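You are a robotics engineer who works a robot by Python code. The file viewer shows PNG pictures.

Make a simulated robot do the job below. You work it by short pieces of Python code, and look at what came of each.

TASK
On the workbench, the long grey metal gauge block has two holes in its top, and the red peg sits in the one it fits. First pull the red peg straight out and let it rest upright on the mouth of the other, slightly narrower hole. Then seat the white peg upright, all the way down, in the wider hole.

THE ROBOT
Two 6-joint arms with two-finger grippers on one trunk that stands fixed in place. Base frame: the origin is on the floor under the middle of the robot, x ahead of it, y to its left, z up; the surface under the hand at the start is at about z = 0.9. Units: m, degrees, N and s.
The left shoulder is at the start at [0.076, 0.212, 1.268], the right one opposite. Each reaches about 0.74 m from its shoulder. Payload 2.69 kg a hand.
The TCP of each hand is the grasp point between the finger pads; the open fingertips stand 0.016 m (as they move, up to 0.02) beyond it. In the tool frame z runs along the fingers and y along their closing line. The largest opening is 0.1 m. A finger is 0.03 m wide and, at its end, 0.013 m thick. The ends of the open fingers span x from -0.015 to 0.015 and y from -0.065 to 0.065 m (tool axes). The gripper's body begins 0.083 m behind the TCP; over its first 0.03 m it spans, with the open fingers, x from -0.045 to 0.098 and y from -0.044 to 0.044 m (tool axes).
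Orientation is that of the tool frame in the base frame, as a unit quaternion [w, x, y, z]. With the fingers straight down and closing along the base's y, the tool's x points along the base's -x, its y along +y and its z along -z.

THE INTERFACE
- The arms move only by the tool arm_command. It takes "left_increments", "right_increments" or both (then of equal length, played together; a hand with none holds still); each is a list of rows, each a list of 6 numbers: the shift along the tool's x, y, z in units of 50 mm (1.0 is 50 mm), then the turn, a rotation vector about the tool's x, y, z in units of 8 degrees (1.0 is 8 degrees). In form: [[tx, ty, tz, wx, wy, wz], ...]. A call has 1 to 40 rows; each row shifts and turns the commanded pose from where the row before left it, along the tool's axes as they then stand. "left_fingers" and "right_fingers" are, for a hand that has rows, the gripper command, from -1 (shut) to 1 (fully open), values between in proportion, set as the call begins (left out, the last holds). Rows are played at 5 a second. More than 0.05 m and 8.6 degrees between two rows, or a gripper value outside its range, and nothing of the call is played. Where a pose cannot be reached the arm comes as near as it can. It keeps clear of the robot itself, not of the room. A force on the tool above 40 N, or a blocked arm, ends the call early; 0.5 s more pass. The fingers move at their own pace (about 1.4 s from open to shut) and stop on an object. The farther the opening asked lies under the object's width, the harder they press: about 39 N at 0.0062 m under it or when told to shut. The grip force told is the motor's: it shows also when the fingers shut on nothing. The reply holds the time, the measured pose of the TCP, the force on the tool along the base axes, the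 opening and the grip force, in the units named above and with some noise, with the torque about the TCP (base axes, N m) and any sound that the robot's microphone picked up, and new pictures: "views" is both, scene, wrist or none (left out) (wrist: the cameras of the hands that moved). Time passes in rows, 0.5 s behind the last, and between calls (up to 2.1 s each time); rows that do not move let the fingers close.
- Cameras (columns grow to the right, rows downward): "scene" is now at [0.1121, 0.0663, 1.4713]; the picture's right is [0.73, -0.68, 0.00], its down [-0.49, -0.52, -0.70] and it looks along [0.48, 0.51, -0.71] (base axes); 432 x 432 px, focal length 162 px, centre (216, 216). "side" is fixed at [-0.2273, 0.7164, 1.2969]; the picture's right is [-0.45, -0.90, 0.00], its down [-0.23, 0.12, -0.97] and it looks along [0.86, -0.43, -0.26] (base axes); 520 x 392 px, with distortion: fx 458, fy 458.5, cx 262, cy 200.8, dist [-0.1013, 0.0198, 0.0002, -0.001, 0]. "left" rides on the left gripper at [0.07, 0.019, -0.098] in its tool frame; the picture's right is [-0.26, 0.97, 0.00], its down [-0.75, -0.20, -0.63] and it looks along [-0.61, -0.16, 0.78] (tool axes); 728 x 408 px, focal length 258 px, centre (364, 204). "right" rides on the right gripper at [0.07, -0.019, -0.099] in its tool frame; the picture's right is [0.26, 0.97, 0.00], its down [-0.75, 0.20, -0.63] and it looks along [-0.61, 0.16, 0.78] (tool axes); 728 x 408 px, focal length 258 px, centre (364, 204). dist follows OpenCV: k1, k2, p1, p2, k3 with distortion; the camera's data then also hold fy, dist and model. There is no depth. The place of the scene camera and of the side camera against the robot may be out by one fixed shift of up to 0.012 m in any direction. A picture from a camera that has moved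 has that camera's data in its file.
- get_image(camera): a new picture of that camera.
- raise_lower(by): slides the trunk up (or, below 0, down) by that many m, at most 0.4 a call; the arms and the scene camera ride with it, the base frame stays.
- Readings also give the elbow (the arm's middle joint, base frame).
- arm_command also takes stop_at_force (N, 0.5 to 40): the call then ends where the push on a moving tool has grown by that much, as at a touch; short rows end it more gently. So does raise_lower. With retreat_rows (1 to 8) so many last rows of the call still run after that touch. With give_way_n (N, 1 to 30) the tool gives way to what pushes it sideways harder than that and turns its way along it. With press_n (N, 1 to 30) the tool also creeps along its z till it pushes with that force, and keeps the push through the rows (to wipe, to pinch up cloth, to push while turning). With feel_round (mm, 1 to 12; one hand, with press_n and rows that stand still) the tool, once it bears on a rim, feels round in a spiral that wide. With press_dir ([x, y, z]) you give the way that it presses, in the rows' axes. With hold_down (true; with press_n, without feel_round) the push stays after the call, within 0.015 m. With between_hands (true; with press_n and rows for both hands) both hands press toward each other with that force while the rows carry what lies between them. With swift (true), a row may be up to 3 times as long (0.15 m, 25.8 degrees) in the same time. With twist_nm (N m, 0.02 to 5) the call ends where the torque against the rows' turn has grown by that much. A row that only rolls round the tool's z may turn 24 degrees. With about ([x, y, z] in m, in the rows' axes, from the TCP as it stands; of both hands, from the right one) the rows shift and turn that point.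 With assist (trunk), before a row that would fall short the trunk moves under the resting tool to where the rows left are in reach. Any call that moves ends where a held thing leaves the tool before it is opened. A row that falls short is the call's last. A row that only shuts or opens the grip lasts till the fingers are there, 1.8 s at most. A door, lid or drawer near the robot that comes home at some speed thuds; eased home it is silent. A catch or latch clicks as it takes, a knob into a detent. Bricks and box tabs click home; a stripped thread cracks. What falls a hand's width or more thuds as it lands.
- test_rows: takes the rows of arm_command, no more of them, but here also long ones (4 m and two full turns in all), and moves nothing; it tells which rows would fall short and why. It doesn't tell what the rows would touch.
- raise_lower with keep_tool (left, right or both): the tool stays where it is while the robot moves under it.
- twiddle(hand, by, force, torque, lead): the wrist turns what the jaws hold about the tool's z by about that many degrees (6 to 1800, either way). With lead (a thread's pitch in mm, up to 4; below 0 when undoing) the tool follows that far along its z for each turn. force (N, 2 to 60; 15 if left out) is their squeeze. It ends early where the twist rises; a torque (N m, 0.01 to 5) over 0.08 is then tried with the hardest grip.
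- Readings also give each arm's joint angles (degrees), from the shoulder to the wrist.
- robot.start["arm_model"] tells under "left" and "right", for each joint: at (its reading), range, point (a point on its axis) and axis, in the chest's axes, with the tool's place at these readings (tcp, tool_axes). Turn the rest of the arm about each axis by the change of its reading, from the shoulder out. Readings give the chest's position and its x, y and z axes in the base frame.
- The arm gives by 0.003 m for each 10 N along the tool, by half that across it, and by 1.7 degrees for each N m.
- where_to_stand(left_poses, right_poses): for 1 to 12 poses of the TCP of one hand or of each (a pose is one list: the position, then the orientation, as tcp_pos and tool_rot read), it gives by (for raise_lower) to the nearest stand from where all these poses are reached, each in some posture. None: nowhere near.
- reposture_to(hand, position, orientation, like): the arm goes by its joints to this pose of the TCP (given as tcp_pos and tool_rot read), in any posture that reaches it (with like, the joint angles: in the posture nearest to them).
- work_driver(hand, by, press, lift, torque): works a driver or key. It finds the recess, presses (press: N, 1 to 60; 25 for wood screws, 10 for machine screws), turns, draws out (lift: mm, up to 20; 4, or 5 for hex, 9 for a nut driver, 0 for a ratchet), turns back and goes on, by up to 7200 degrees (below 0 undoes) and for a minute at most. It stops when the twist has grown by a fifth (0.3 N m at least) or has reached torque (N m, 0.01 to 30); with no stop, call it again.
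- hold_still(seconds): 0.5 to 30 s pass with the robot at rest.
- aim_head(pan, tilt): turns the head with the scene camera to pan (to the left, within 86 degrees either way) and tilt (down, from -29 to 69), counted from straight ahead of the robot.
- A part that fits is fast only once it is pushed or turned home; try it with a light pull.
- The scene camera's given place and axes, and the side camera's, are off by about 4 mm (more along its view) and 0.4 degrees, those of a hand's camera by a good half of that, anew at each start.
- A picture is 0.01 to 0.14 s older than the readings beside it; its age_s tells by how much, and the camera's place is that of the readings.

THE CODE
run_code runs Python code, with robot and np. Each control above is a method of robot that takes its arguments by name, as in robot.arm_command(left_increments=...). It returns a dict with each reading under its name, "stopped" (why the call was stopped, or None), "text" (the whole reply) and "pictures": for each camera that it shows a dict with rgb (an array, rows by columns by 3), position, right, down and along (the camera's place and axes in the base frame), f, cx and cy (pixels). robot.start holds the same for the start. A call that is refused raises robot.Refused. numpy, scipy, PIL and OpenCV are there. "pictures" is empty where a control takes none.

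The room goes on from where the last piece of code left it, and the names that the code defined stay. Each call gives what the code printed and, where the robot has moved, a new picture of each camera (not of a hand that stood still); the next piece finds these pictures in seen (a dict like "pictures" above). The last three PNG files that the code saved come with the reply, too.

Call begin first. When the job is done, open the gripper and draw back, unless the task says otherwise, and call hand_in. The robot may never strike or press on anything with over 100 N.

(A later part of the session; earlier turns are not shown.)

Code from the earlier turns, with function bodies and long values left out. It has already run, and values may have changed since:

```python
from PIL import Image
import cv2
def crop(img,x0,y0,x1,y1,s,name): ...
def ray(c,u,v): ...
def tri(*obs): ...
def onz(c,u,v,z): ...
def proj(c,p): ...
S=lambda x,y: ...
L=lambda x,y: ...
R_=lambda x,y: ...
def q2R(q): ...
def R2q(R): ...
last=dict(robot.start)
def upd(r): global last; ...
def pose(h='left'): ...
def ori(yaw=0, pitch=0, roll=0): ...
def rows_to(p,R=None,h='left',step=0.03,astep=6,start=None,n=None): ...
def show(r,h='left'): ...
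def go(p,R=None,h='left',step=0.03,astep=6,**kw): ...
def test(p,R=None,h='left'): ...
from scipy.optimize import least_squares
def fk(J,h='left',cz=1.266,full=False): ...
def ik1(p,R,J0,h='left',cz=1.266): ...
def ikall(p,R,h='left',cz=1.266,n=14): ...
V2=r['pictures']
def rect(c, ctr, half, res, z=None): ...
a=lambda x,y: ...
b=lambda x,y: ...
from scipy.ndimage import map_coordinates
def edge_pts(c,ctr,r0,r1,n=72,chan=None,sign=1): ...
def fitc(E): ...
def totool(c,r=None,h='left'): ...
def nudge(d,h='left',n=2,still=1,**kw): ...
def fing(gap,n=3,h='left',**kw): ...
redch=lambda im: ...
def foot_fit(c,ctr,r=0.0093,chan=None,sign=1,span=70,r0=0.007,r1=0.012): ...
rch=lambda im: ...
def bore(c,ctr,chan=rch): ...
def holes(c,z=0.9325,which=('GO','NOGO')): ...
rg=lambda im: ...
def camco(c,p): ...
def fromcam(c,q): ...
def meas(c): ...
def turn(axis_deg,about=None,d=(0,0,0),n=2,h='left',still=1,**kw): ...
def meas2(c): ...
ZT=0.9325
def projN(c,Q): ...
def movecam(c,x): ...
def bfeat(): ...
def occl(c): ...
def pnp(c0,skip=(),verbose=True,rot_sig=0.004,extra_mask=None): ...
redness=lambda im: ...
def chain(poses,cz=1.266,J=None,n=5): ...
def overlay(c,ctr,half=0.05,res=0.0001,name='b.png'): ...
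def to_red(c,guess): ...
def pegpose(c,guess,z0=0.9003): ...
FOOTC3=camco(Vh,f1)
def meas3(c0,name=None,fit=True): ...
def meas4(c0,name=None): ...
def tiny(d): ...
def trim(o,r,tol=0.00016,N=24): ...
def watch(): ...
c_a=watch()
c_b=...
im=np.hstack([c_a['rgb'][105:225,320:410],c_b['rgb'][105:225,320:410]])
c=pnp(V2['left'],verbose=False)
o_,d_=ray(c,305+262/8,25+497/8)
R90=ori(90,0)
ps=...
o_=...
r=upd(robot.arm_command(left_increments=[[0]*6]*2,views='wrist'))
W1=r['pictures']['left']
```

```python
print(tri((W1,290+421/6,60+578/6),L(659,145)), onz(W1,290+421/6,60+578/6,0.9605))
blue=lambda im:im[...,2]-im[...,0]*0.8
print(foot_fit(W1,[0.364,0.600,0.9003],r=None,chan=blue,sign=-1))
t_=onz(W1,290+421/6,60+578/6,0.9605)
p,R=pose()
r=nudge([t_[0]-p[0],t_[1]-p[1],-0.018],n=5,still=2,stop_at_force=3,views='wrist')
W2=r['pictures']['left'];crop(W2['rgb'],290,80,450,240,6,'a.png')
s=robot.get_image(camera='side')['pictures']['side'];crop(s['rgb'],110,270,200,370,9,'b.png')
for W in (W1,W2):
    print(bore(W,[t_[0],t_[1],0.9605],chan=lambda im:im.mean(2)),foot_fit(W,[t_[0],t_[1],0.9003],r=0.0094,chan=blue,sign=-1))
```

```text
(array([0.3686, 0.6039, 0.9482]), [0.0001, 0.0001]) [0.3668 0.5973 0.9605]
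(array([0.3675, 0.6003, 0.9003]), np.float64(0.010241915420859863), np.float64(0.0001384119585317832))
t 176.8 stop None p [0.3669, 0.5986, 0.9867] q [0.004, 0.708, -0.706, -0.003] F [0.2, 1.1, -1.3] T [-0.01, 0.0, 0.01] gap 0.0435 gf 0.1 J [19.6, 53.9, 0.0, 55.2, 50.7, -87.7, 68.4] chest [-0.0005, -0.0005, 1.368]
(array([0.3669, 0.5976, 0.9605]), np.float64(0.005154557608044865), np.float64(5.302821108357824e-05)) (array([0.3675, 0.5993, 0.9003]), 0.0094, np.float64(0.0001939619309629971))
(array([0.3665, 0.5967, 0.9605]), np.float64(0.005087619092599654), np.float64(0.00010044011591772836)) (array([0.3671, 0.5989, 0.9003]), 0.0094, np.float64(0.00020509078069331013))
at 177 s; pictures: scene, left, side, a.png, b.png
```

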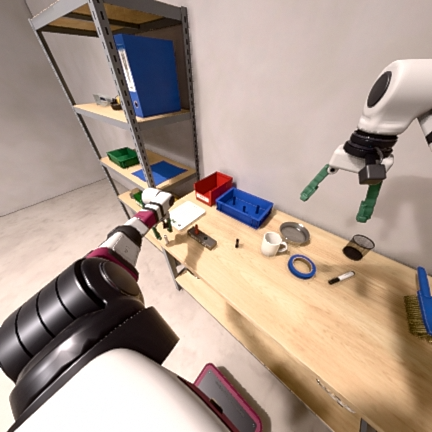

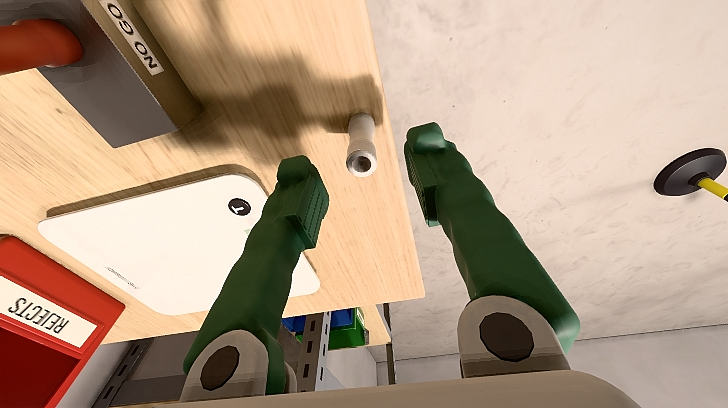

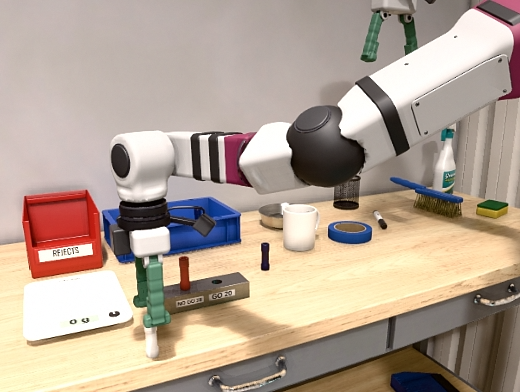

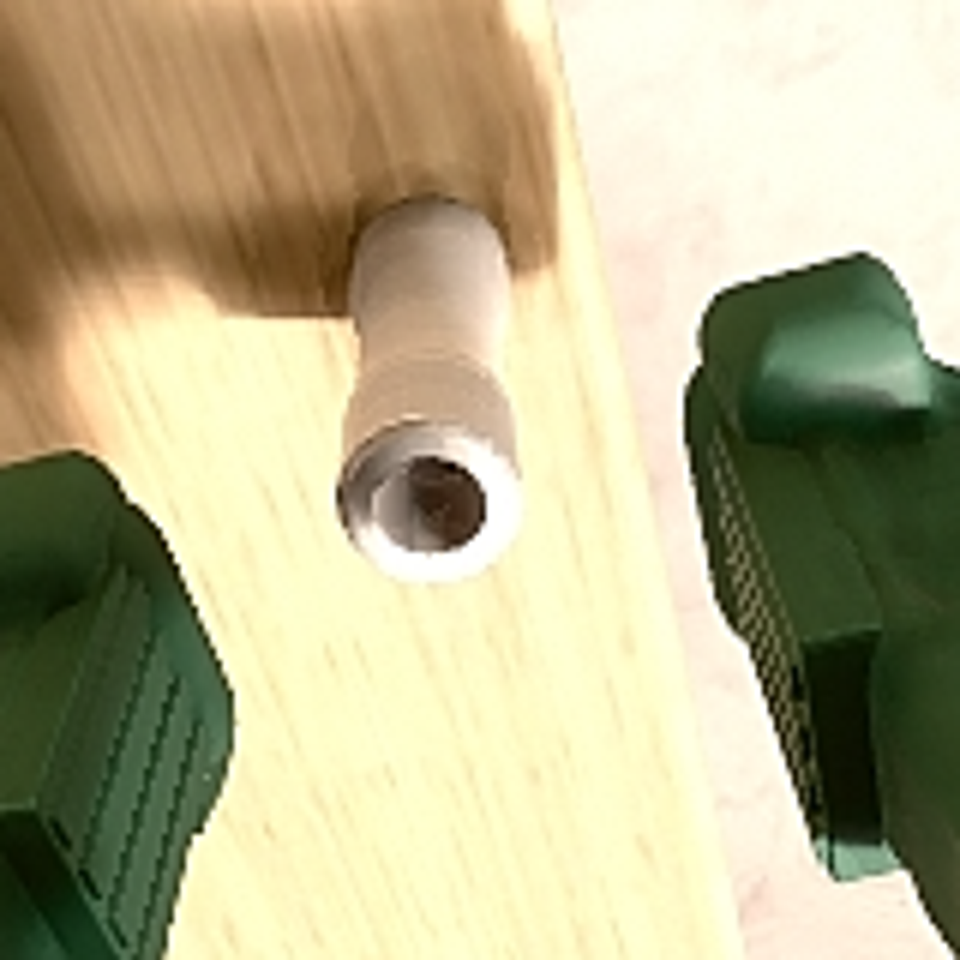

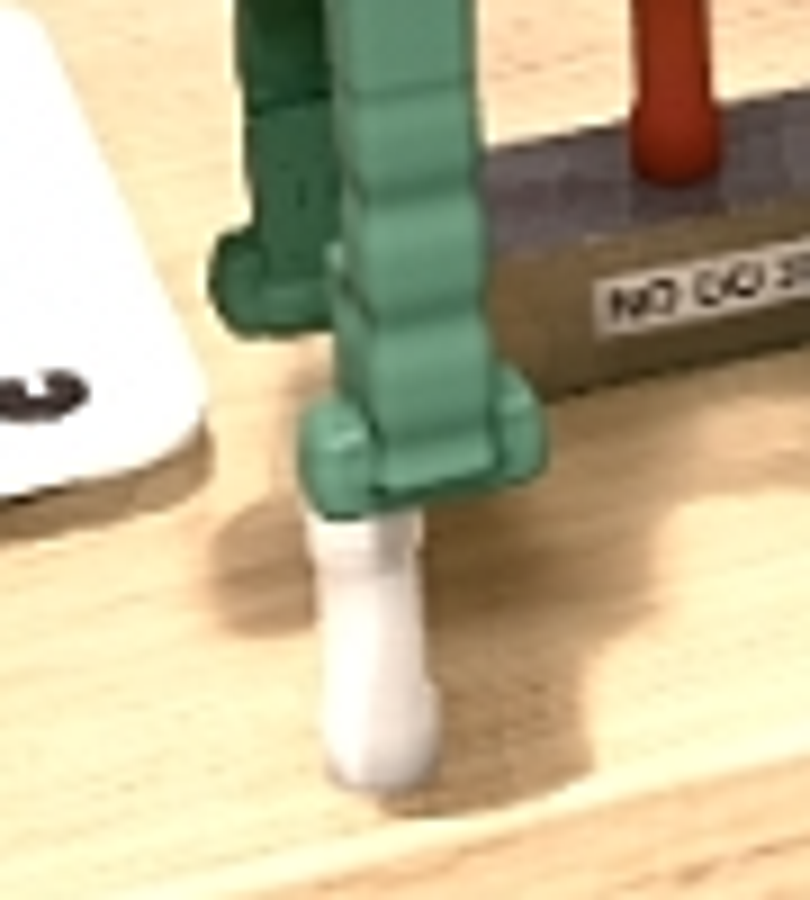

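```python
def wfoot(c,guess,z=0.9003): return foot_fit(c,[guess[0],guess[1],z],r=0.0094,chan=blue,sign=-1,span=80)
def to_white(c):
    f_=wfoot(c,[0.367,0.599]);p,R=pose();yt=R.apply([0,1,0]);xt=R.apply([1,0,0])
    dy=(f_[0]-fromcam(c,FOOTC3))@yt;dx=(f_[0]-p)@xt
    print('foot',f_[0],round(f_[2]*1000,2),'dy',round(dy*1000,2),'dx',round(dx*1000,2));return dy*yt+dx*xt
d=to_white(W2);p,R=pose()
r=nudge([d[0],d[1],0.954-p[2]],n=8,still=2,stop_at_force=3,views='wrist');d=to_white(r['pictures']['left'])
r=fing(0.027,views='wrist');d=to_white(r['pictures']['left'])
W3=r['pictures']['left'];crop(W3['rgb'],290,90,450,250,6,'a.png')
```

```text
foot [0.3672 0.5989 0.9003] 0.2 dy -2.23 dx -0.39
t 179.0 stop None p [0.3685, 0.5963, 0.9555] q [0.004, 0.708, -0.706, -0.003] F [-1.0, 0.1, -0.1] T [0.02, 0.0, -0.04] gap 0.0435 gf 0.0 J [25.0, 49.7, 0.0, 41.4, 46.2, -81.2, 61.7] chest [-0.0006, -0.0004, 1.368]
foot [0.3682 0.5996 0.9003] 0.2 dy -0.15 dx -3.35
t 180.4 stop None p [0.3685, 0.5965, 0.9552] q [0.004, 0.708, -0.706, -0.003] F [0.2, 0.4, -0.3] T [-0.03, 0.0, 0.01] gap 0.0263 gf 0.0 J [25.2, 49.6, 0.0, 41.1, 46.1, -81.0, 61.5] chest [-0.0007, -0.0005, 1.368]
foot [0.3682 0.5996 0.9003] 0.19 dy -0.16 dx -3.17
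at 180 s; pictures: scene, left, side, a.png
```

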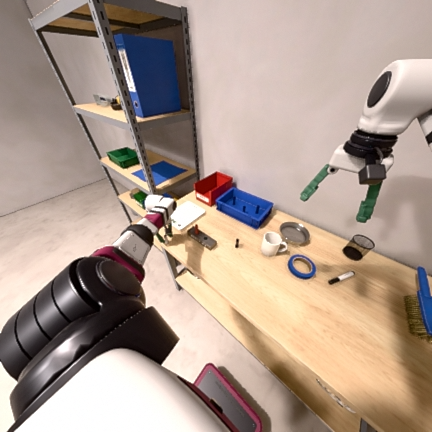

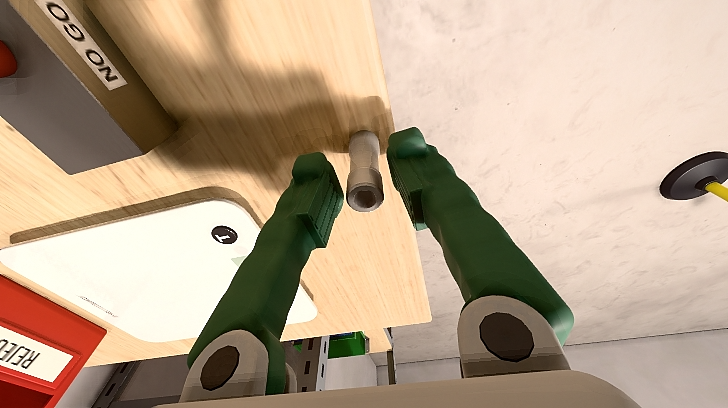

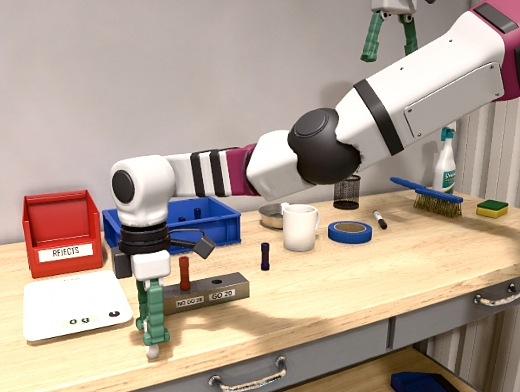

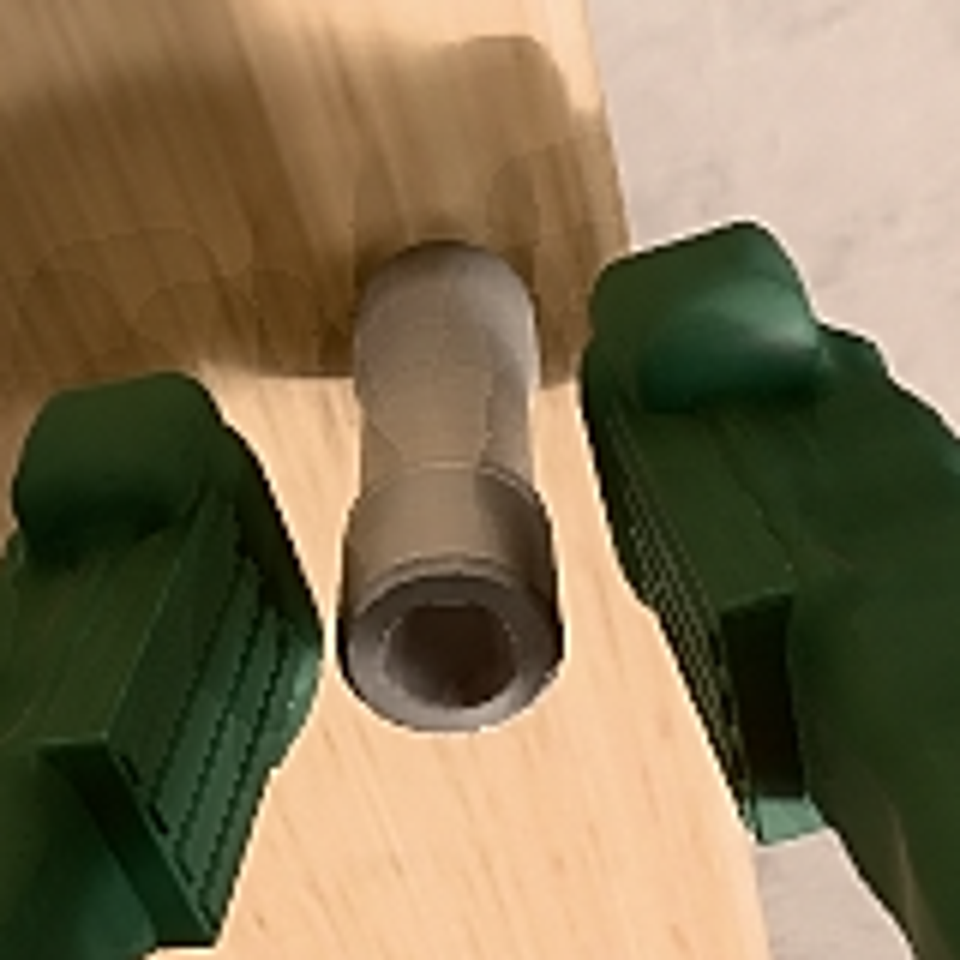

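```python
r=nudge([-0.0002,0.0022,-0.0015],n=2,still=2,views='wrist');W3=r['pictures']['left'];d=to_white(W3)
r=fing(0.0215)
r=fing(0.012,n=4,views='wrist');W4=r['pictures']['left'];G3=dict(last);d=to_white(W4);print(r['left_mean force'])
im=np.hstack([W3['rgb'][115:225,320:410],W4['rgb'][115:225,320:410]]);Image.fromarray(im).resize((1260,770),Image.BICUBIC).save('a.png')
```

```text
t 181.3 stop None p [0.3696, 0.5999, 0.9519] q [0.004, 0.708, -0.706, -0.003] F [-0.3, -0.4, -0.1] T [-0.01, -0.03, 0.01] gap 0.0263 gf 0.0 J [26.7, 49.4, 0.0, 37.9, 45.6, -80.0, 59.9] chest [-0.0006, -0.0005, 1.368]
foot [0.3688 0.5996 0.9003] 0.2 dy 0.33 dx 0.26
t 182.5 stop None p [0.3694, 0.5998, 0.9519] q [0.004, 0.708, -0.706, -0.003] F [0.3, -0.1, -0.8] T [-0.03, 0.03, 0.0] gap 0.0217 gf 0.0 J [26.6, 49.4, 0.0, 38.1, 45.7, -80.0, 60.0] chest [-0.0006, -0.0005, 1.368]
t 184.1 stop None p [0.3691, 0.6001, 0.9518] q [0.004, 0.708, -0.706, -0.003] F [0.0, 0.1, 0.4] T [-0.02, -0.01, 0.0] gap 0.0174 gf 22.5 J [26.6, 49.5, 0.0, 38.0, 45.7, -80.0, 59.9] chest [-0.0007, -0.0004, 1.368]
foot [0.3683 0.5995 0.9003] 0.25 dy 0.37 dx 0.52
[0.06, 0.11, 0.18]
at 184 s; pictures: scene, left, side, a.png
```

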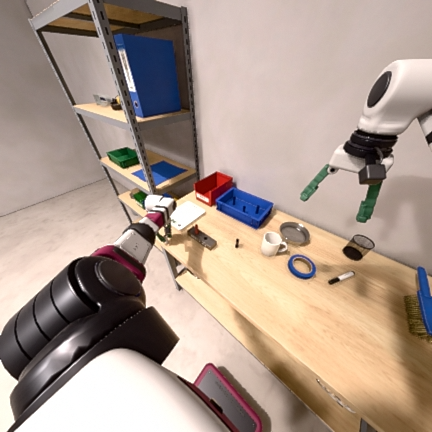

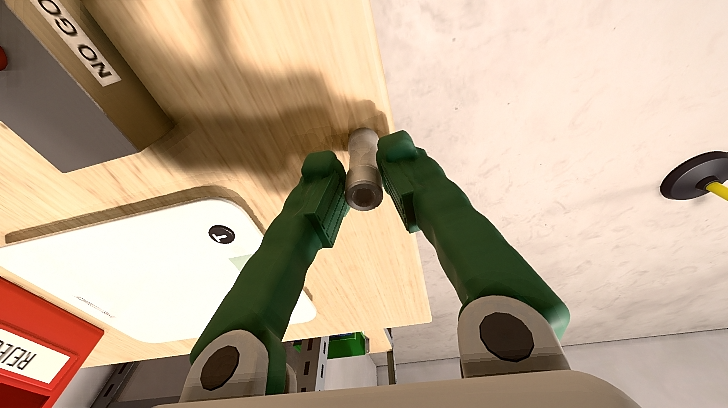

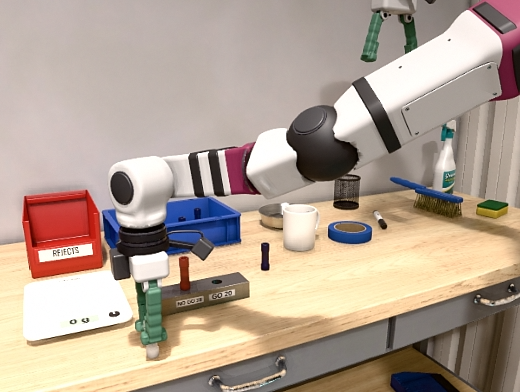

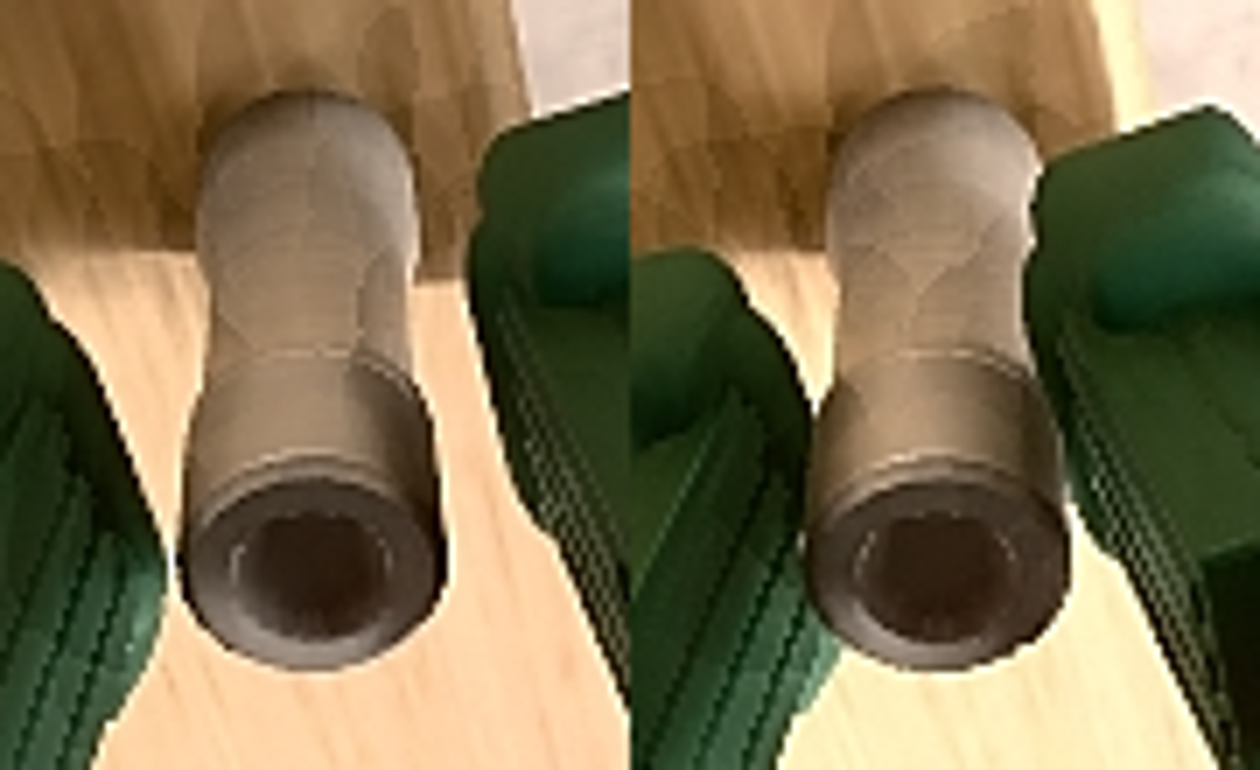

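```python
fw=wfoot(W4,[0.3683,0.5995])[0];WFOOT=camco(W4,fw);WUP=camco(W3,wfoot(W3,[0.3688,0.5996])[0]+[0,0,0.058])-camco(W3,wfoot(W3,[0.3688,0.5996])[0])
r=nudge([0,0,0.056],n=7,still=0,stop_at_force=6)
r=go([0.40,0.44,1.012],R90,step=0.015)
test([0.4974,0.444,1.012],R90)
r=go([0.4974,0.444,1.012],R90,step=0.012)
r=upd(robot.arm_command(left_increments=[[0]*6]*2,views='wrist'));show(r)
W5=r['pictures']['left'];crop(W5['rgb'],260,20,480,260,4.5,'a.png')
print(fromcam(W5,WFOOT))
```

```text
t 186.7 stop None p [0.3675, 0.6015, 1.0094] q [0.004, 0.708, -0.706, -0.003] F [1.0, -0.2, 0.6] T [-0.01, -0.04, 0.01] gap 0.0174 gf 22.3 J [19.3, 56.4, 0.0, 58.4, 53.0, -90.5, 69.9] chest [-0.0007, -0.0004, 1.368]
t 189.4 stop None p [0.4004, 0.4406, 1.0115] q [0.002, 0.709, -0.706, 0.0] F [1.1, -0.6, 0.2] T [0.0, -0.02, 0.01] gap 0.0174 gf 22.1 J [13.5, 41.6, 0.0, 96.2, 43.4, -107.5, 98.7] chest [-0.0001, 0.0003, 1.3684]
every row is in reach
t 191.7 stop None p [0.4976, 0.4438, 1.0129] q [0.003, -0.705, 0.709, -0.001] F [-0.5, 0.0, -0.7] T [0.0, 0.0, 0.02] gap 0.0174 gf 22.5 J [36.7, 33.6, 0.0, 60.2, 30.4, -99.5, 84.2] chest [-0.0001, 0.0006, 1.3684]
t 192.2 stop None p [0.4981, 0.4432, 1.0128] q [0.004, -0.706, 0.708, -0.001] F [-0.2, 0.4, 1.1] T [-0.03, 0.02, 0.02] gap 0.0174 gf 22.5 J [36.6, 33.6, 0.0, 60.5, 30.5, -99.7, 84.4] chest [0.0, 0.0006, 1.3684]
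[0.4973 0.4417 0.9618]
at 192 s; pictures: scene, left, side, a.png
```

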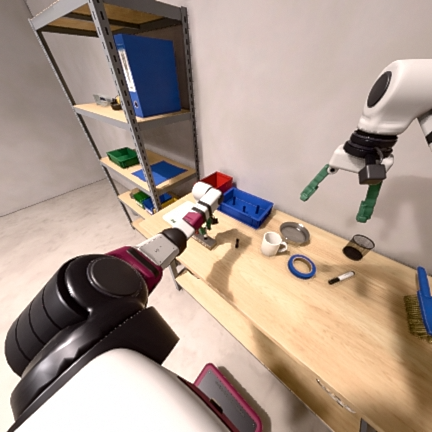

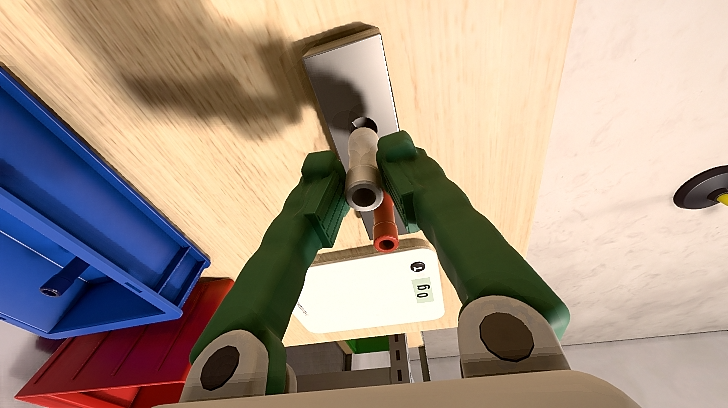

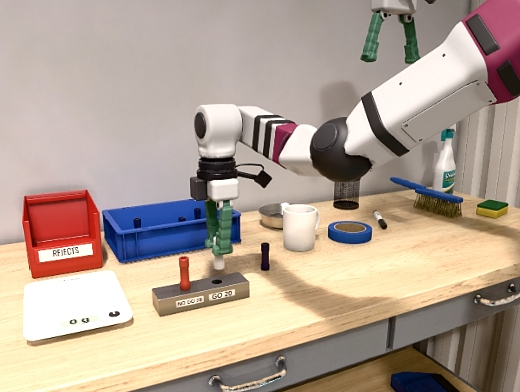

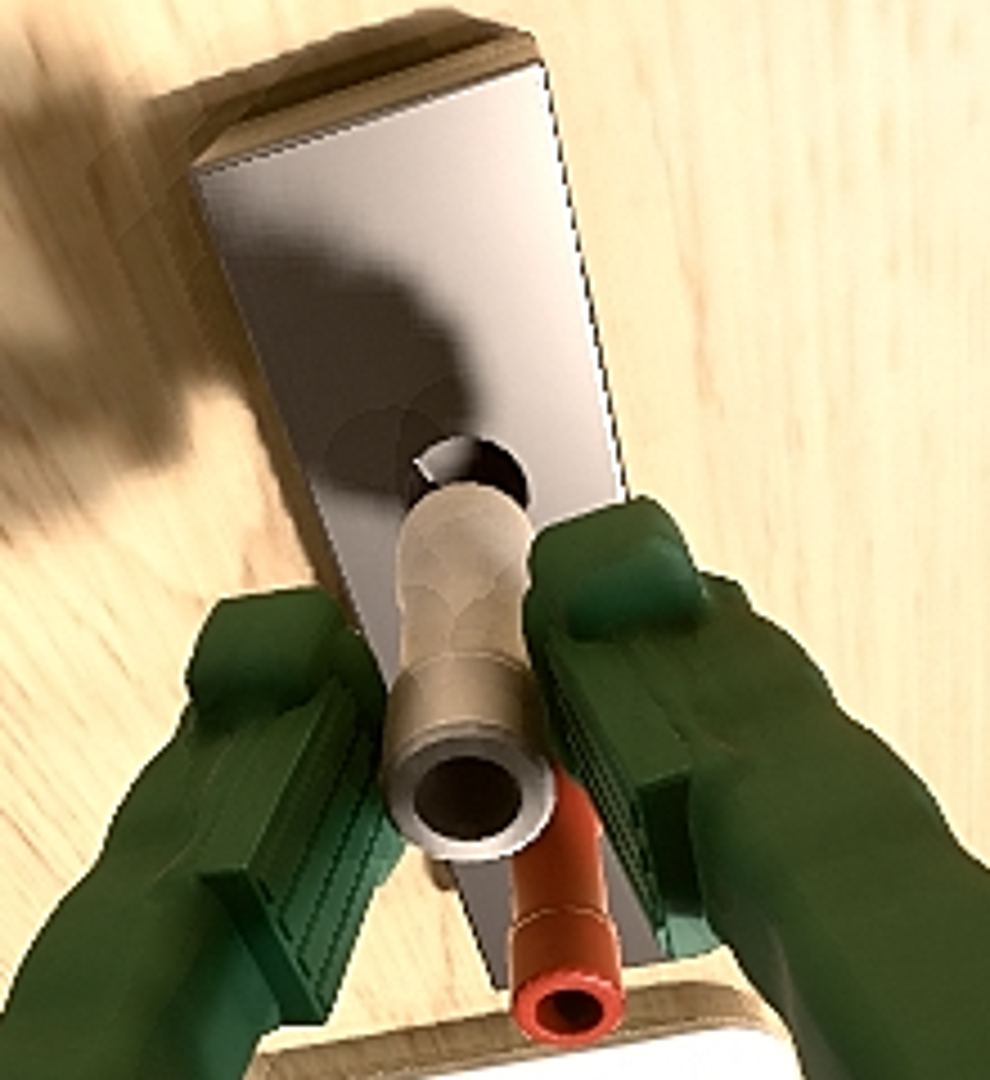

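```python
def arcfit(c,ctr,r,W=0.003,span=75,sign=0,chan=None):
    img=np.asarray(c['rgb']).astype(float);g=np.log(img.mean(2)+15) if chan is None else chan(img);ctr=np.array(ctr,float)
    for Wd in (W,W/2,W/3):
        a0=np.arctan2(*(np.array(c['position'])-ctr)[1::-1]);E=[];rr=np.arange(r-Wd,r+Wd,0.00005)
        for t in a0+np.radians(np.linspace(-span,span,41)):
            Q=ctr+rr[:,None]*np.array([np.cos(t),np.sin(t),0]);uv=projN(c,Q)
            d=np.gradient(map_coordinates(g,[uv[:,1]-0.5,uv[:,0]-0.5],order=3));d=np.abs(d) if sign==0 else sign*d;E.append(Q[d.argmax()][:2])
        E=np.array(E);s=least_squares(lambda x:np.hypot(E[:,0]-x[0],E[:,1]-x[1])-r,ctr[:2],loss='soft_l1',f_scale=0.0001);ctr[:2]=s.x
    return ctr,round(np.median(np.abs(s.fun))*1000,2)
def measW(c,name=None):
    f=fromcam(c,WFOOT);h,e1=arcfit(c,[0.4974,0.448,ZT],0.00985,sign=1,span=70)
    f2,e2=arcfit(c,f,0.0093,W=0.0015,sign=-1,span=70);u=fromcam(c,WFOOT+WUP)-f
    print('hole',h,e1,'foot rigid',((f-h)*1000).round(2),'foot fit',((f2-h)*1000).round(2),e2,'lean',np.degrees(u[:2]/u[2]).round(2))
    if name:
        im=rect(c,h,0.02,0.00005).copy();n=im.shape[0];cv2.circle(im,(n//2,n//2),int(0.00985/0.00005),(0,255,255),1);Image.fromarray(im).save(name)
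    return f2-h
o=measW(W5,'b.png')
r=nudge([-o[0],-o[1],-(o[2]-0.008)],n=7,still=2,stop_at_force=3,views='wrist');o=measW(r['pictures']['left'],'a.png')
s=robot.get_image(camera='side')['pictures']['side'];crop(s['rgb'],170,235,250,305,12,'c.png')
```

```text
hole [0.4986 0.4467 0.9325] 0.21 foot rigid [-1.27 -5.07 29.26] foot fit [-1.39 -5.97 29.26] 0.05 lean [-0.79 -0.22]
t 194.2 stop None p [0.4997, 0.4472, 0.9907] q [0.003, -0.706, 0.708, -0.001] F [-0.1, -0.2, -0.2] T [-0.04, 0.03, 0.02] gap 0.0174 gf 23.1 J [38.0, 32.6, 0.0, 52.9, 29.0, -94.1, 81.5] chest [-0.0002, 0.0007, 1.3684]
hole [0.4997 0.4467 0.9325] 0.1 foot rigid [0.07 1.28 7.05] foot fit [-0.06  0.44  7.05] 0.05 lean [-0.76 -0.22]
at 194 s; pictures: scene, left, side, b.png, a.png, c.png
```

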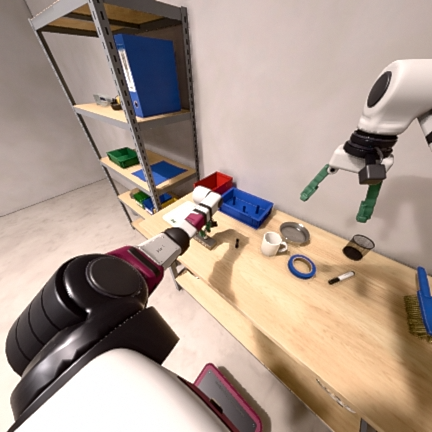

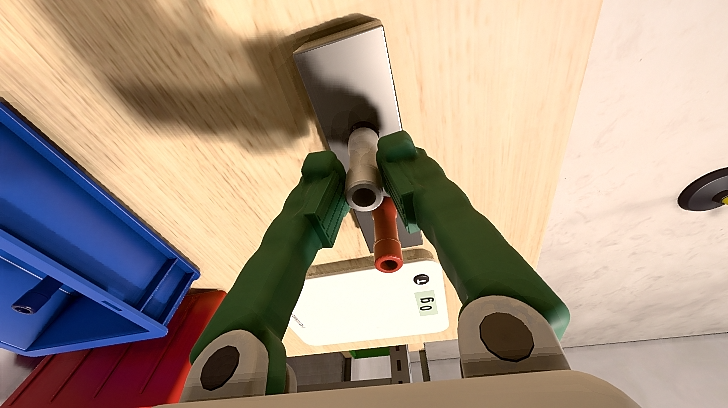

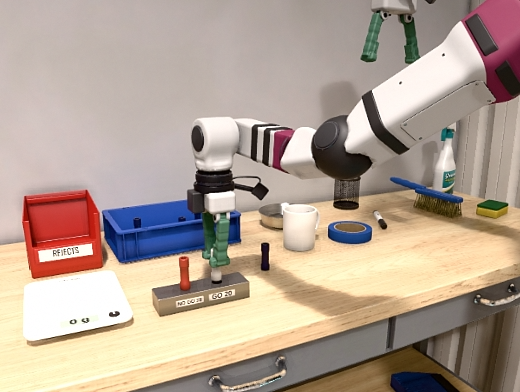

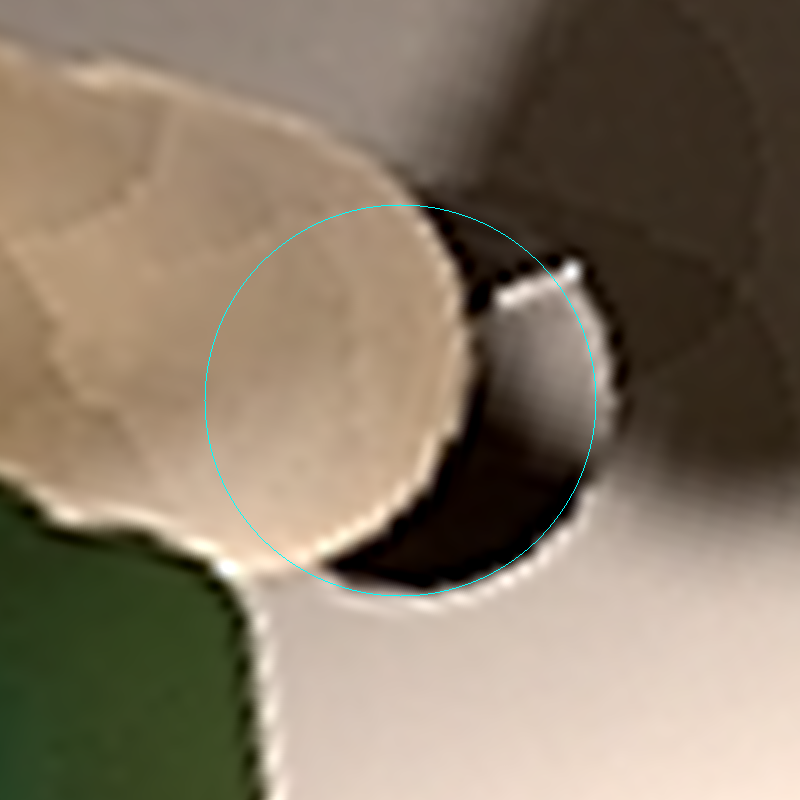

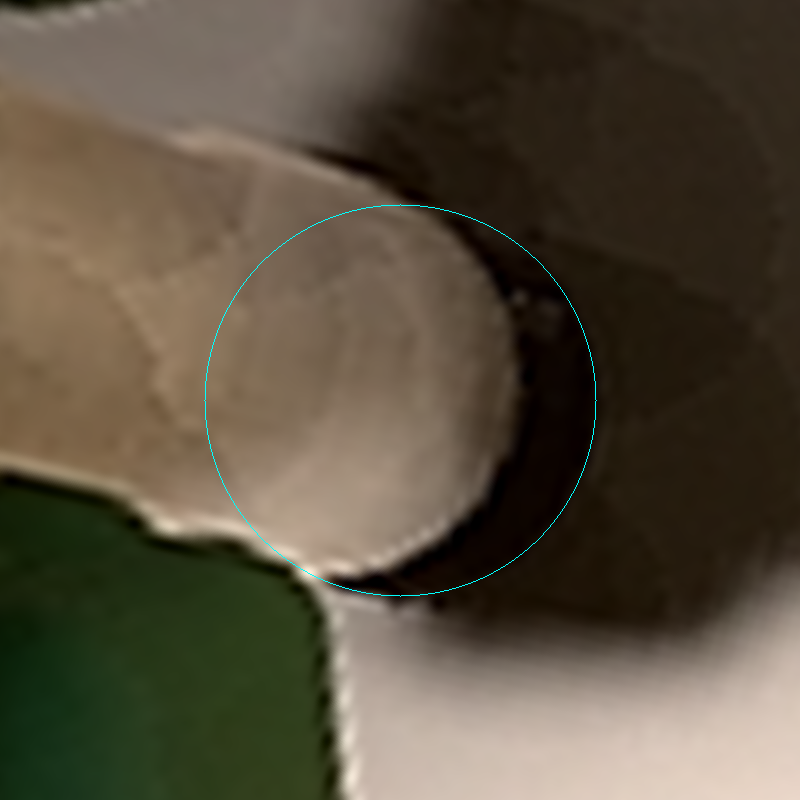

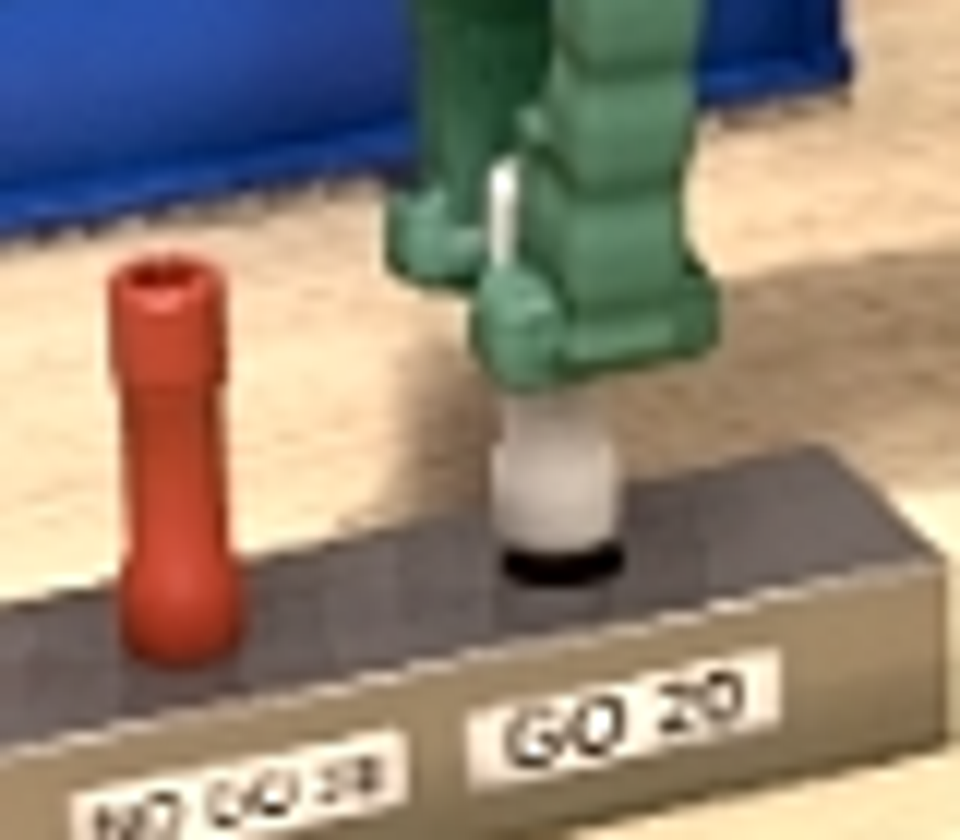

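```python
c=r['pictures']['left']
r=turn([0,0.5,0],about=fromcam(c,WFOOT),d=[0,-0.0004,-0.004],n=4,still=2,stop_at_force=3,views='wrist');o=measW(r['pictures']['left'],'b.png')
r=nudge([-o[0],-o[1],-0.007],n=12,still=2,stop_at_force=3,views='wrist')
r2=upd(robot.hold_still(seconds=0.6));print(r2['left_mean force'])
c=robot.get_image(camera='left')['pictures']['left'];crop(c['rgb'],320,100,420,220,8,'a.png')
s=robot.get_image(camera='side')['pictures']['side'];crop(s['rgb'],170,235,250,305,12,'c.png')
```

```text
t 195.6 stop None p [0.4999, 0.4468, 0.9861] q [0.003, -0.706, 0.709, 0.003] F [0.5, -0.2, 0.1] T [0.03, 0.01, -0.01] gap 0.0174 gf 22.1 J [38.3, 32.0, 0.0, 51.5, 28.1, -93.4, 81.2] chest [-0.0003, 0.0008, 1.3684]
hole [0.4994 0.4456 0.9325] 0.08 foot rigid [-0.18  0.29  2.48] foot fit [-0.31 -0.51  2.48] 0.05 lean [-0.47 -0.49]
t 198.6 stop None p [0.4993, 0.4472, 0.9815] q [-0.002, -0.706, 0.708, 0.003] F [0.4, -0.5, 0.8] T [-0.01, 0.0, -0.01] gap 0.0174 gf 22.3 J [39.6, 31.6, 0.0, 47.7, 27.8, -91.5, 80.0] chest [-0.0002, 0.0007, 1.3684]
[0.23, 0.18, 0.03]
at 199 s; pictures: scene, left, side, b.png, a.png, c.png
```

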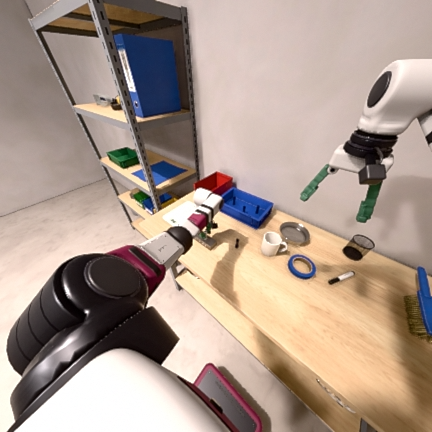

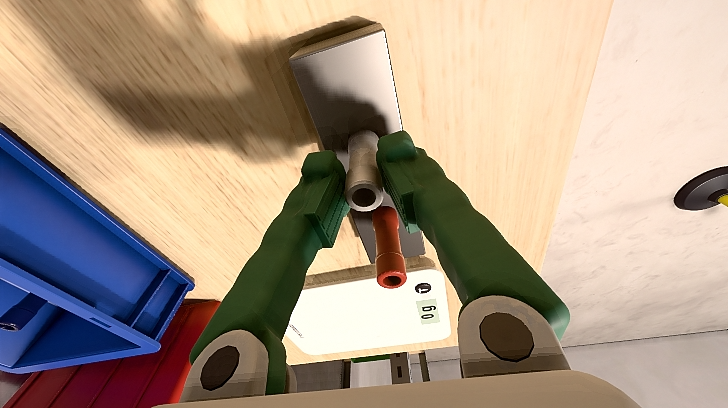

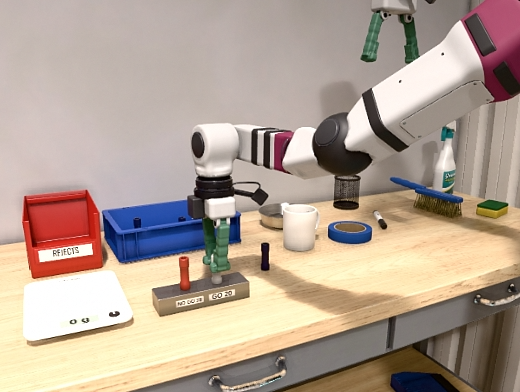

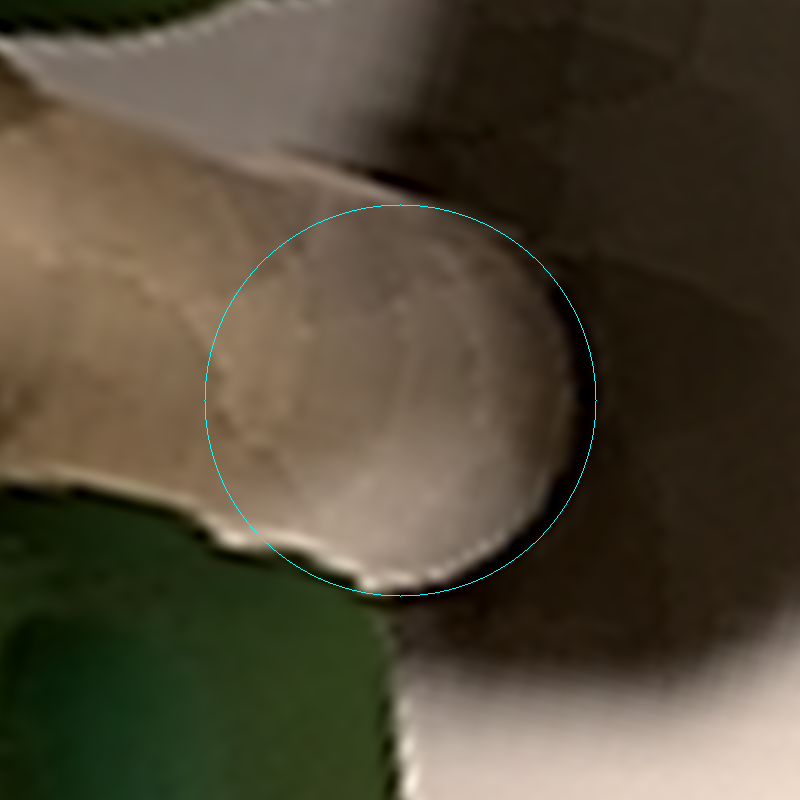

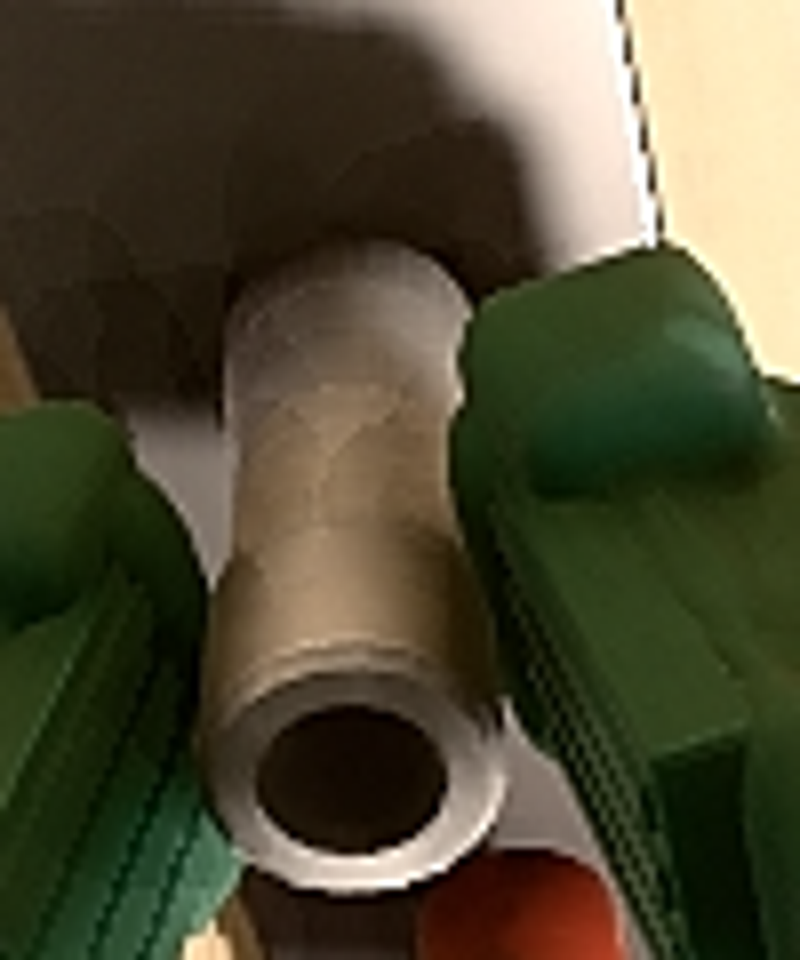

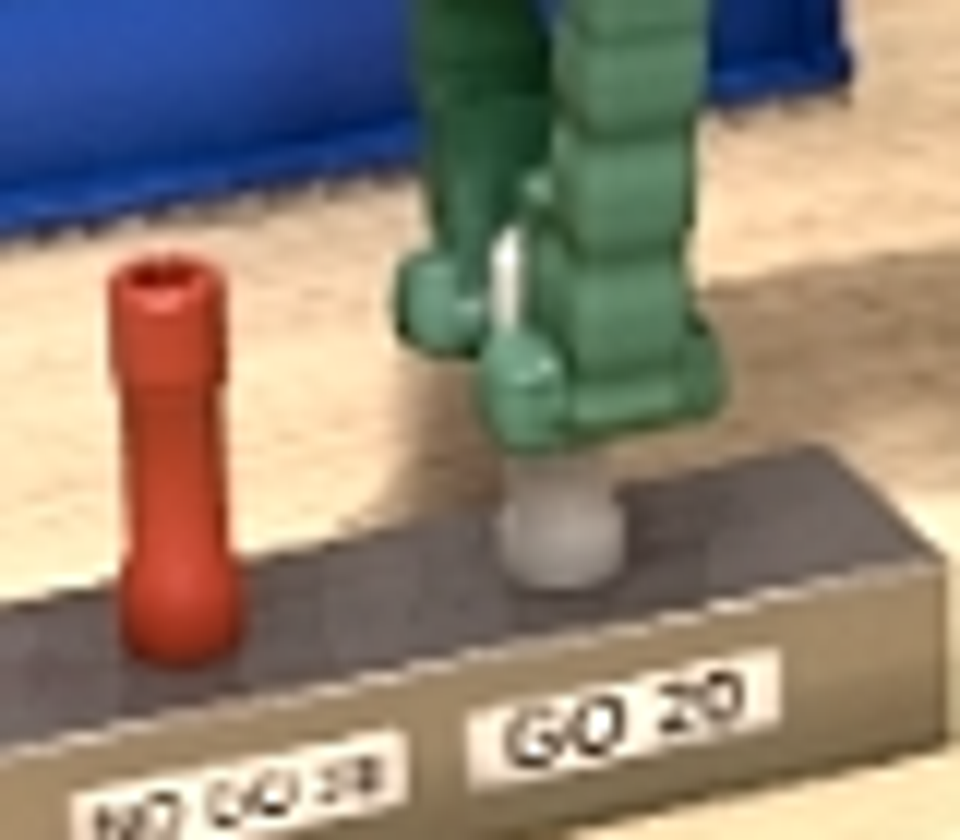

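```python
F=np.zeros(3)
for i in range(9):
    lat=np.clip(F[:2]*0.00015,-0.0004,0.0004)
    r=nudge([lat[0],lat[1],-0.004],n=5,still=0,stop_at_force=3.5);st=r['stopped']
    r=upd(robot.hold_still(seconds=0.5));F=np.array(r['left_mean force']);print('   F',F,'z',r['left_tcp_pos'][2])
    if st or F[2]>3 or r['left_tcp_pos'][2]<0.955: break
c=robot.get_image(camera='left')['pictures']['left'];crop(c['rgb'],320,100,420,220,8,'a.png');print(fromcam(c,WFOOT))
s=robot.get_image(camera='side')['pictures']['side'];crop(s['rgb'],170,235,250,305,12,'c.png')
```

```text
t 200.4 stop None p [0.5015, 0.4479, 0.9774] q [-0.002, -0.706, 0.708, 0.003] F [-1.2, -1.6, 0.0] T [-0.03, 0.05, 0.0] gap 0.0174 gf 22.8 J [40.0, 31.5, 0.0, 46.0, 27.7, -90.4, 79.4] chest [-0.0003, 0.0005, 1.3684]
   F [-0.08 -0.36 -0.22] z 0.9773
t 202.2 stop None p [0.4999, 0.4484, 0.9726] q [-0.002, -0.706, 0.708, 0.003] F [0.4, -1.0, 1.0] T [-0.01, 0.04, -0.01] gap 0.0174 gf 22.2 J [40.4, 31.2, 0.0, 44.4, 27.4, -89.2, 78.9] chest [-0.0004, 0.0004, 1.3684]
   F [-0.32 -0.59 -0.13] z 0.9725
t 203.8 stop None p [0.5004, 0.4475, 0.9685] q [-0.002, -0.706, 0.708, 0.003] F [0.4, -0.7, 0.7] T [-0.07, 0.03, 0.04] gap 0.0174 gf 22.7 J [40.6, 31.0, 0.0, 43.0, 27.2, -88.2, 78.6] chest [-0.0002, 0.0004, 1.3684]
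   F [-0.58 -0.09 -0.39] z 0.9685
t 205.6 stop None p [0.4998, 0.4484, 0.964] q [-0.002, -0.706, 0.708, 0.003] F [-0.8, -0.5, -0.4] T [-0.01, 0.02, -0.02] gap 0.0174 gf 22.7 J [41.1, 30.7, 0.0, 41.1, 27.0, -86.8, 78.0] chest [-0.0003, 0.0005, 1.3684]
   F [ 0.   -0.39  0.24] z 0.9639
t 207.3 stop None p [0.4998, 0.4473, 0.9604] q [-0.002, -0.706, 0.708, 0.003] F [-0.3, -0.1, -0.7] T [-0.01, -0.01, -0.02] gap 0.0174 gf 22.3 J [41.4, 30.4, 0.0, 39.7, 26.8, -85.7, 77.6] chest [-0.0004, 0.0006, 1.3684]
   F [-0.01  0.01  0.32] z 0.9604
t 209.1 stop stopped in row 4 (left hand): the force on the tool changed by as much as was asked; the commanded pose now lies on the row's line, as far along as the tool got p [0.4996, 0.4469, 0.9604] q [-0.002, -0.706, 0.708, 0.003] F [0.2, -0.6, 0.9] T [-0.02, 0.0, 0.0] gap 0.0174 gf 22.4 J [41.4, 30.4, 0.0, 39.7, 26.8, -85.8, 77.6] chest [-0.0004, 0.0004, 1.3684]
   F [0.07 0.09 0.94] z 0.9604
[0.499  0.4455 0.9093]
at 210 s; pictures: scene, left, side, a.png, c.png
```

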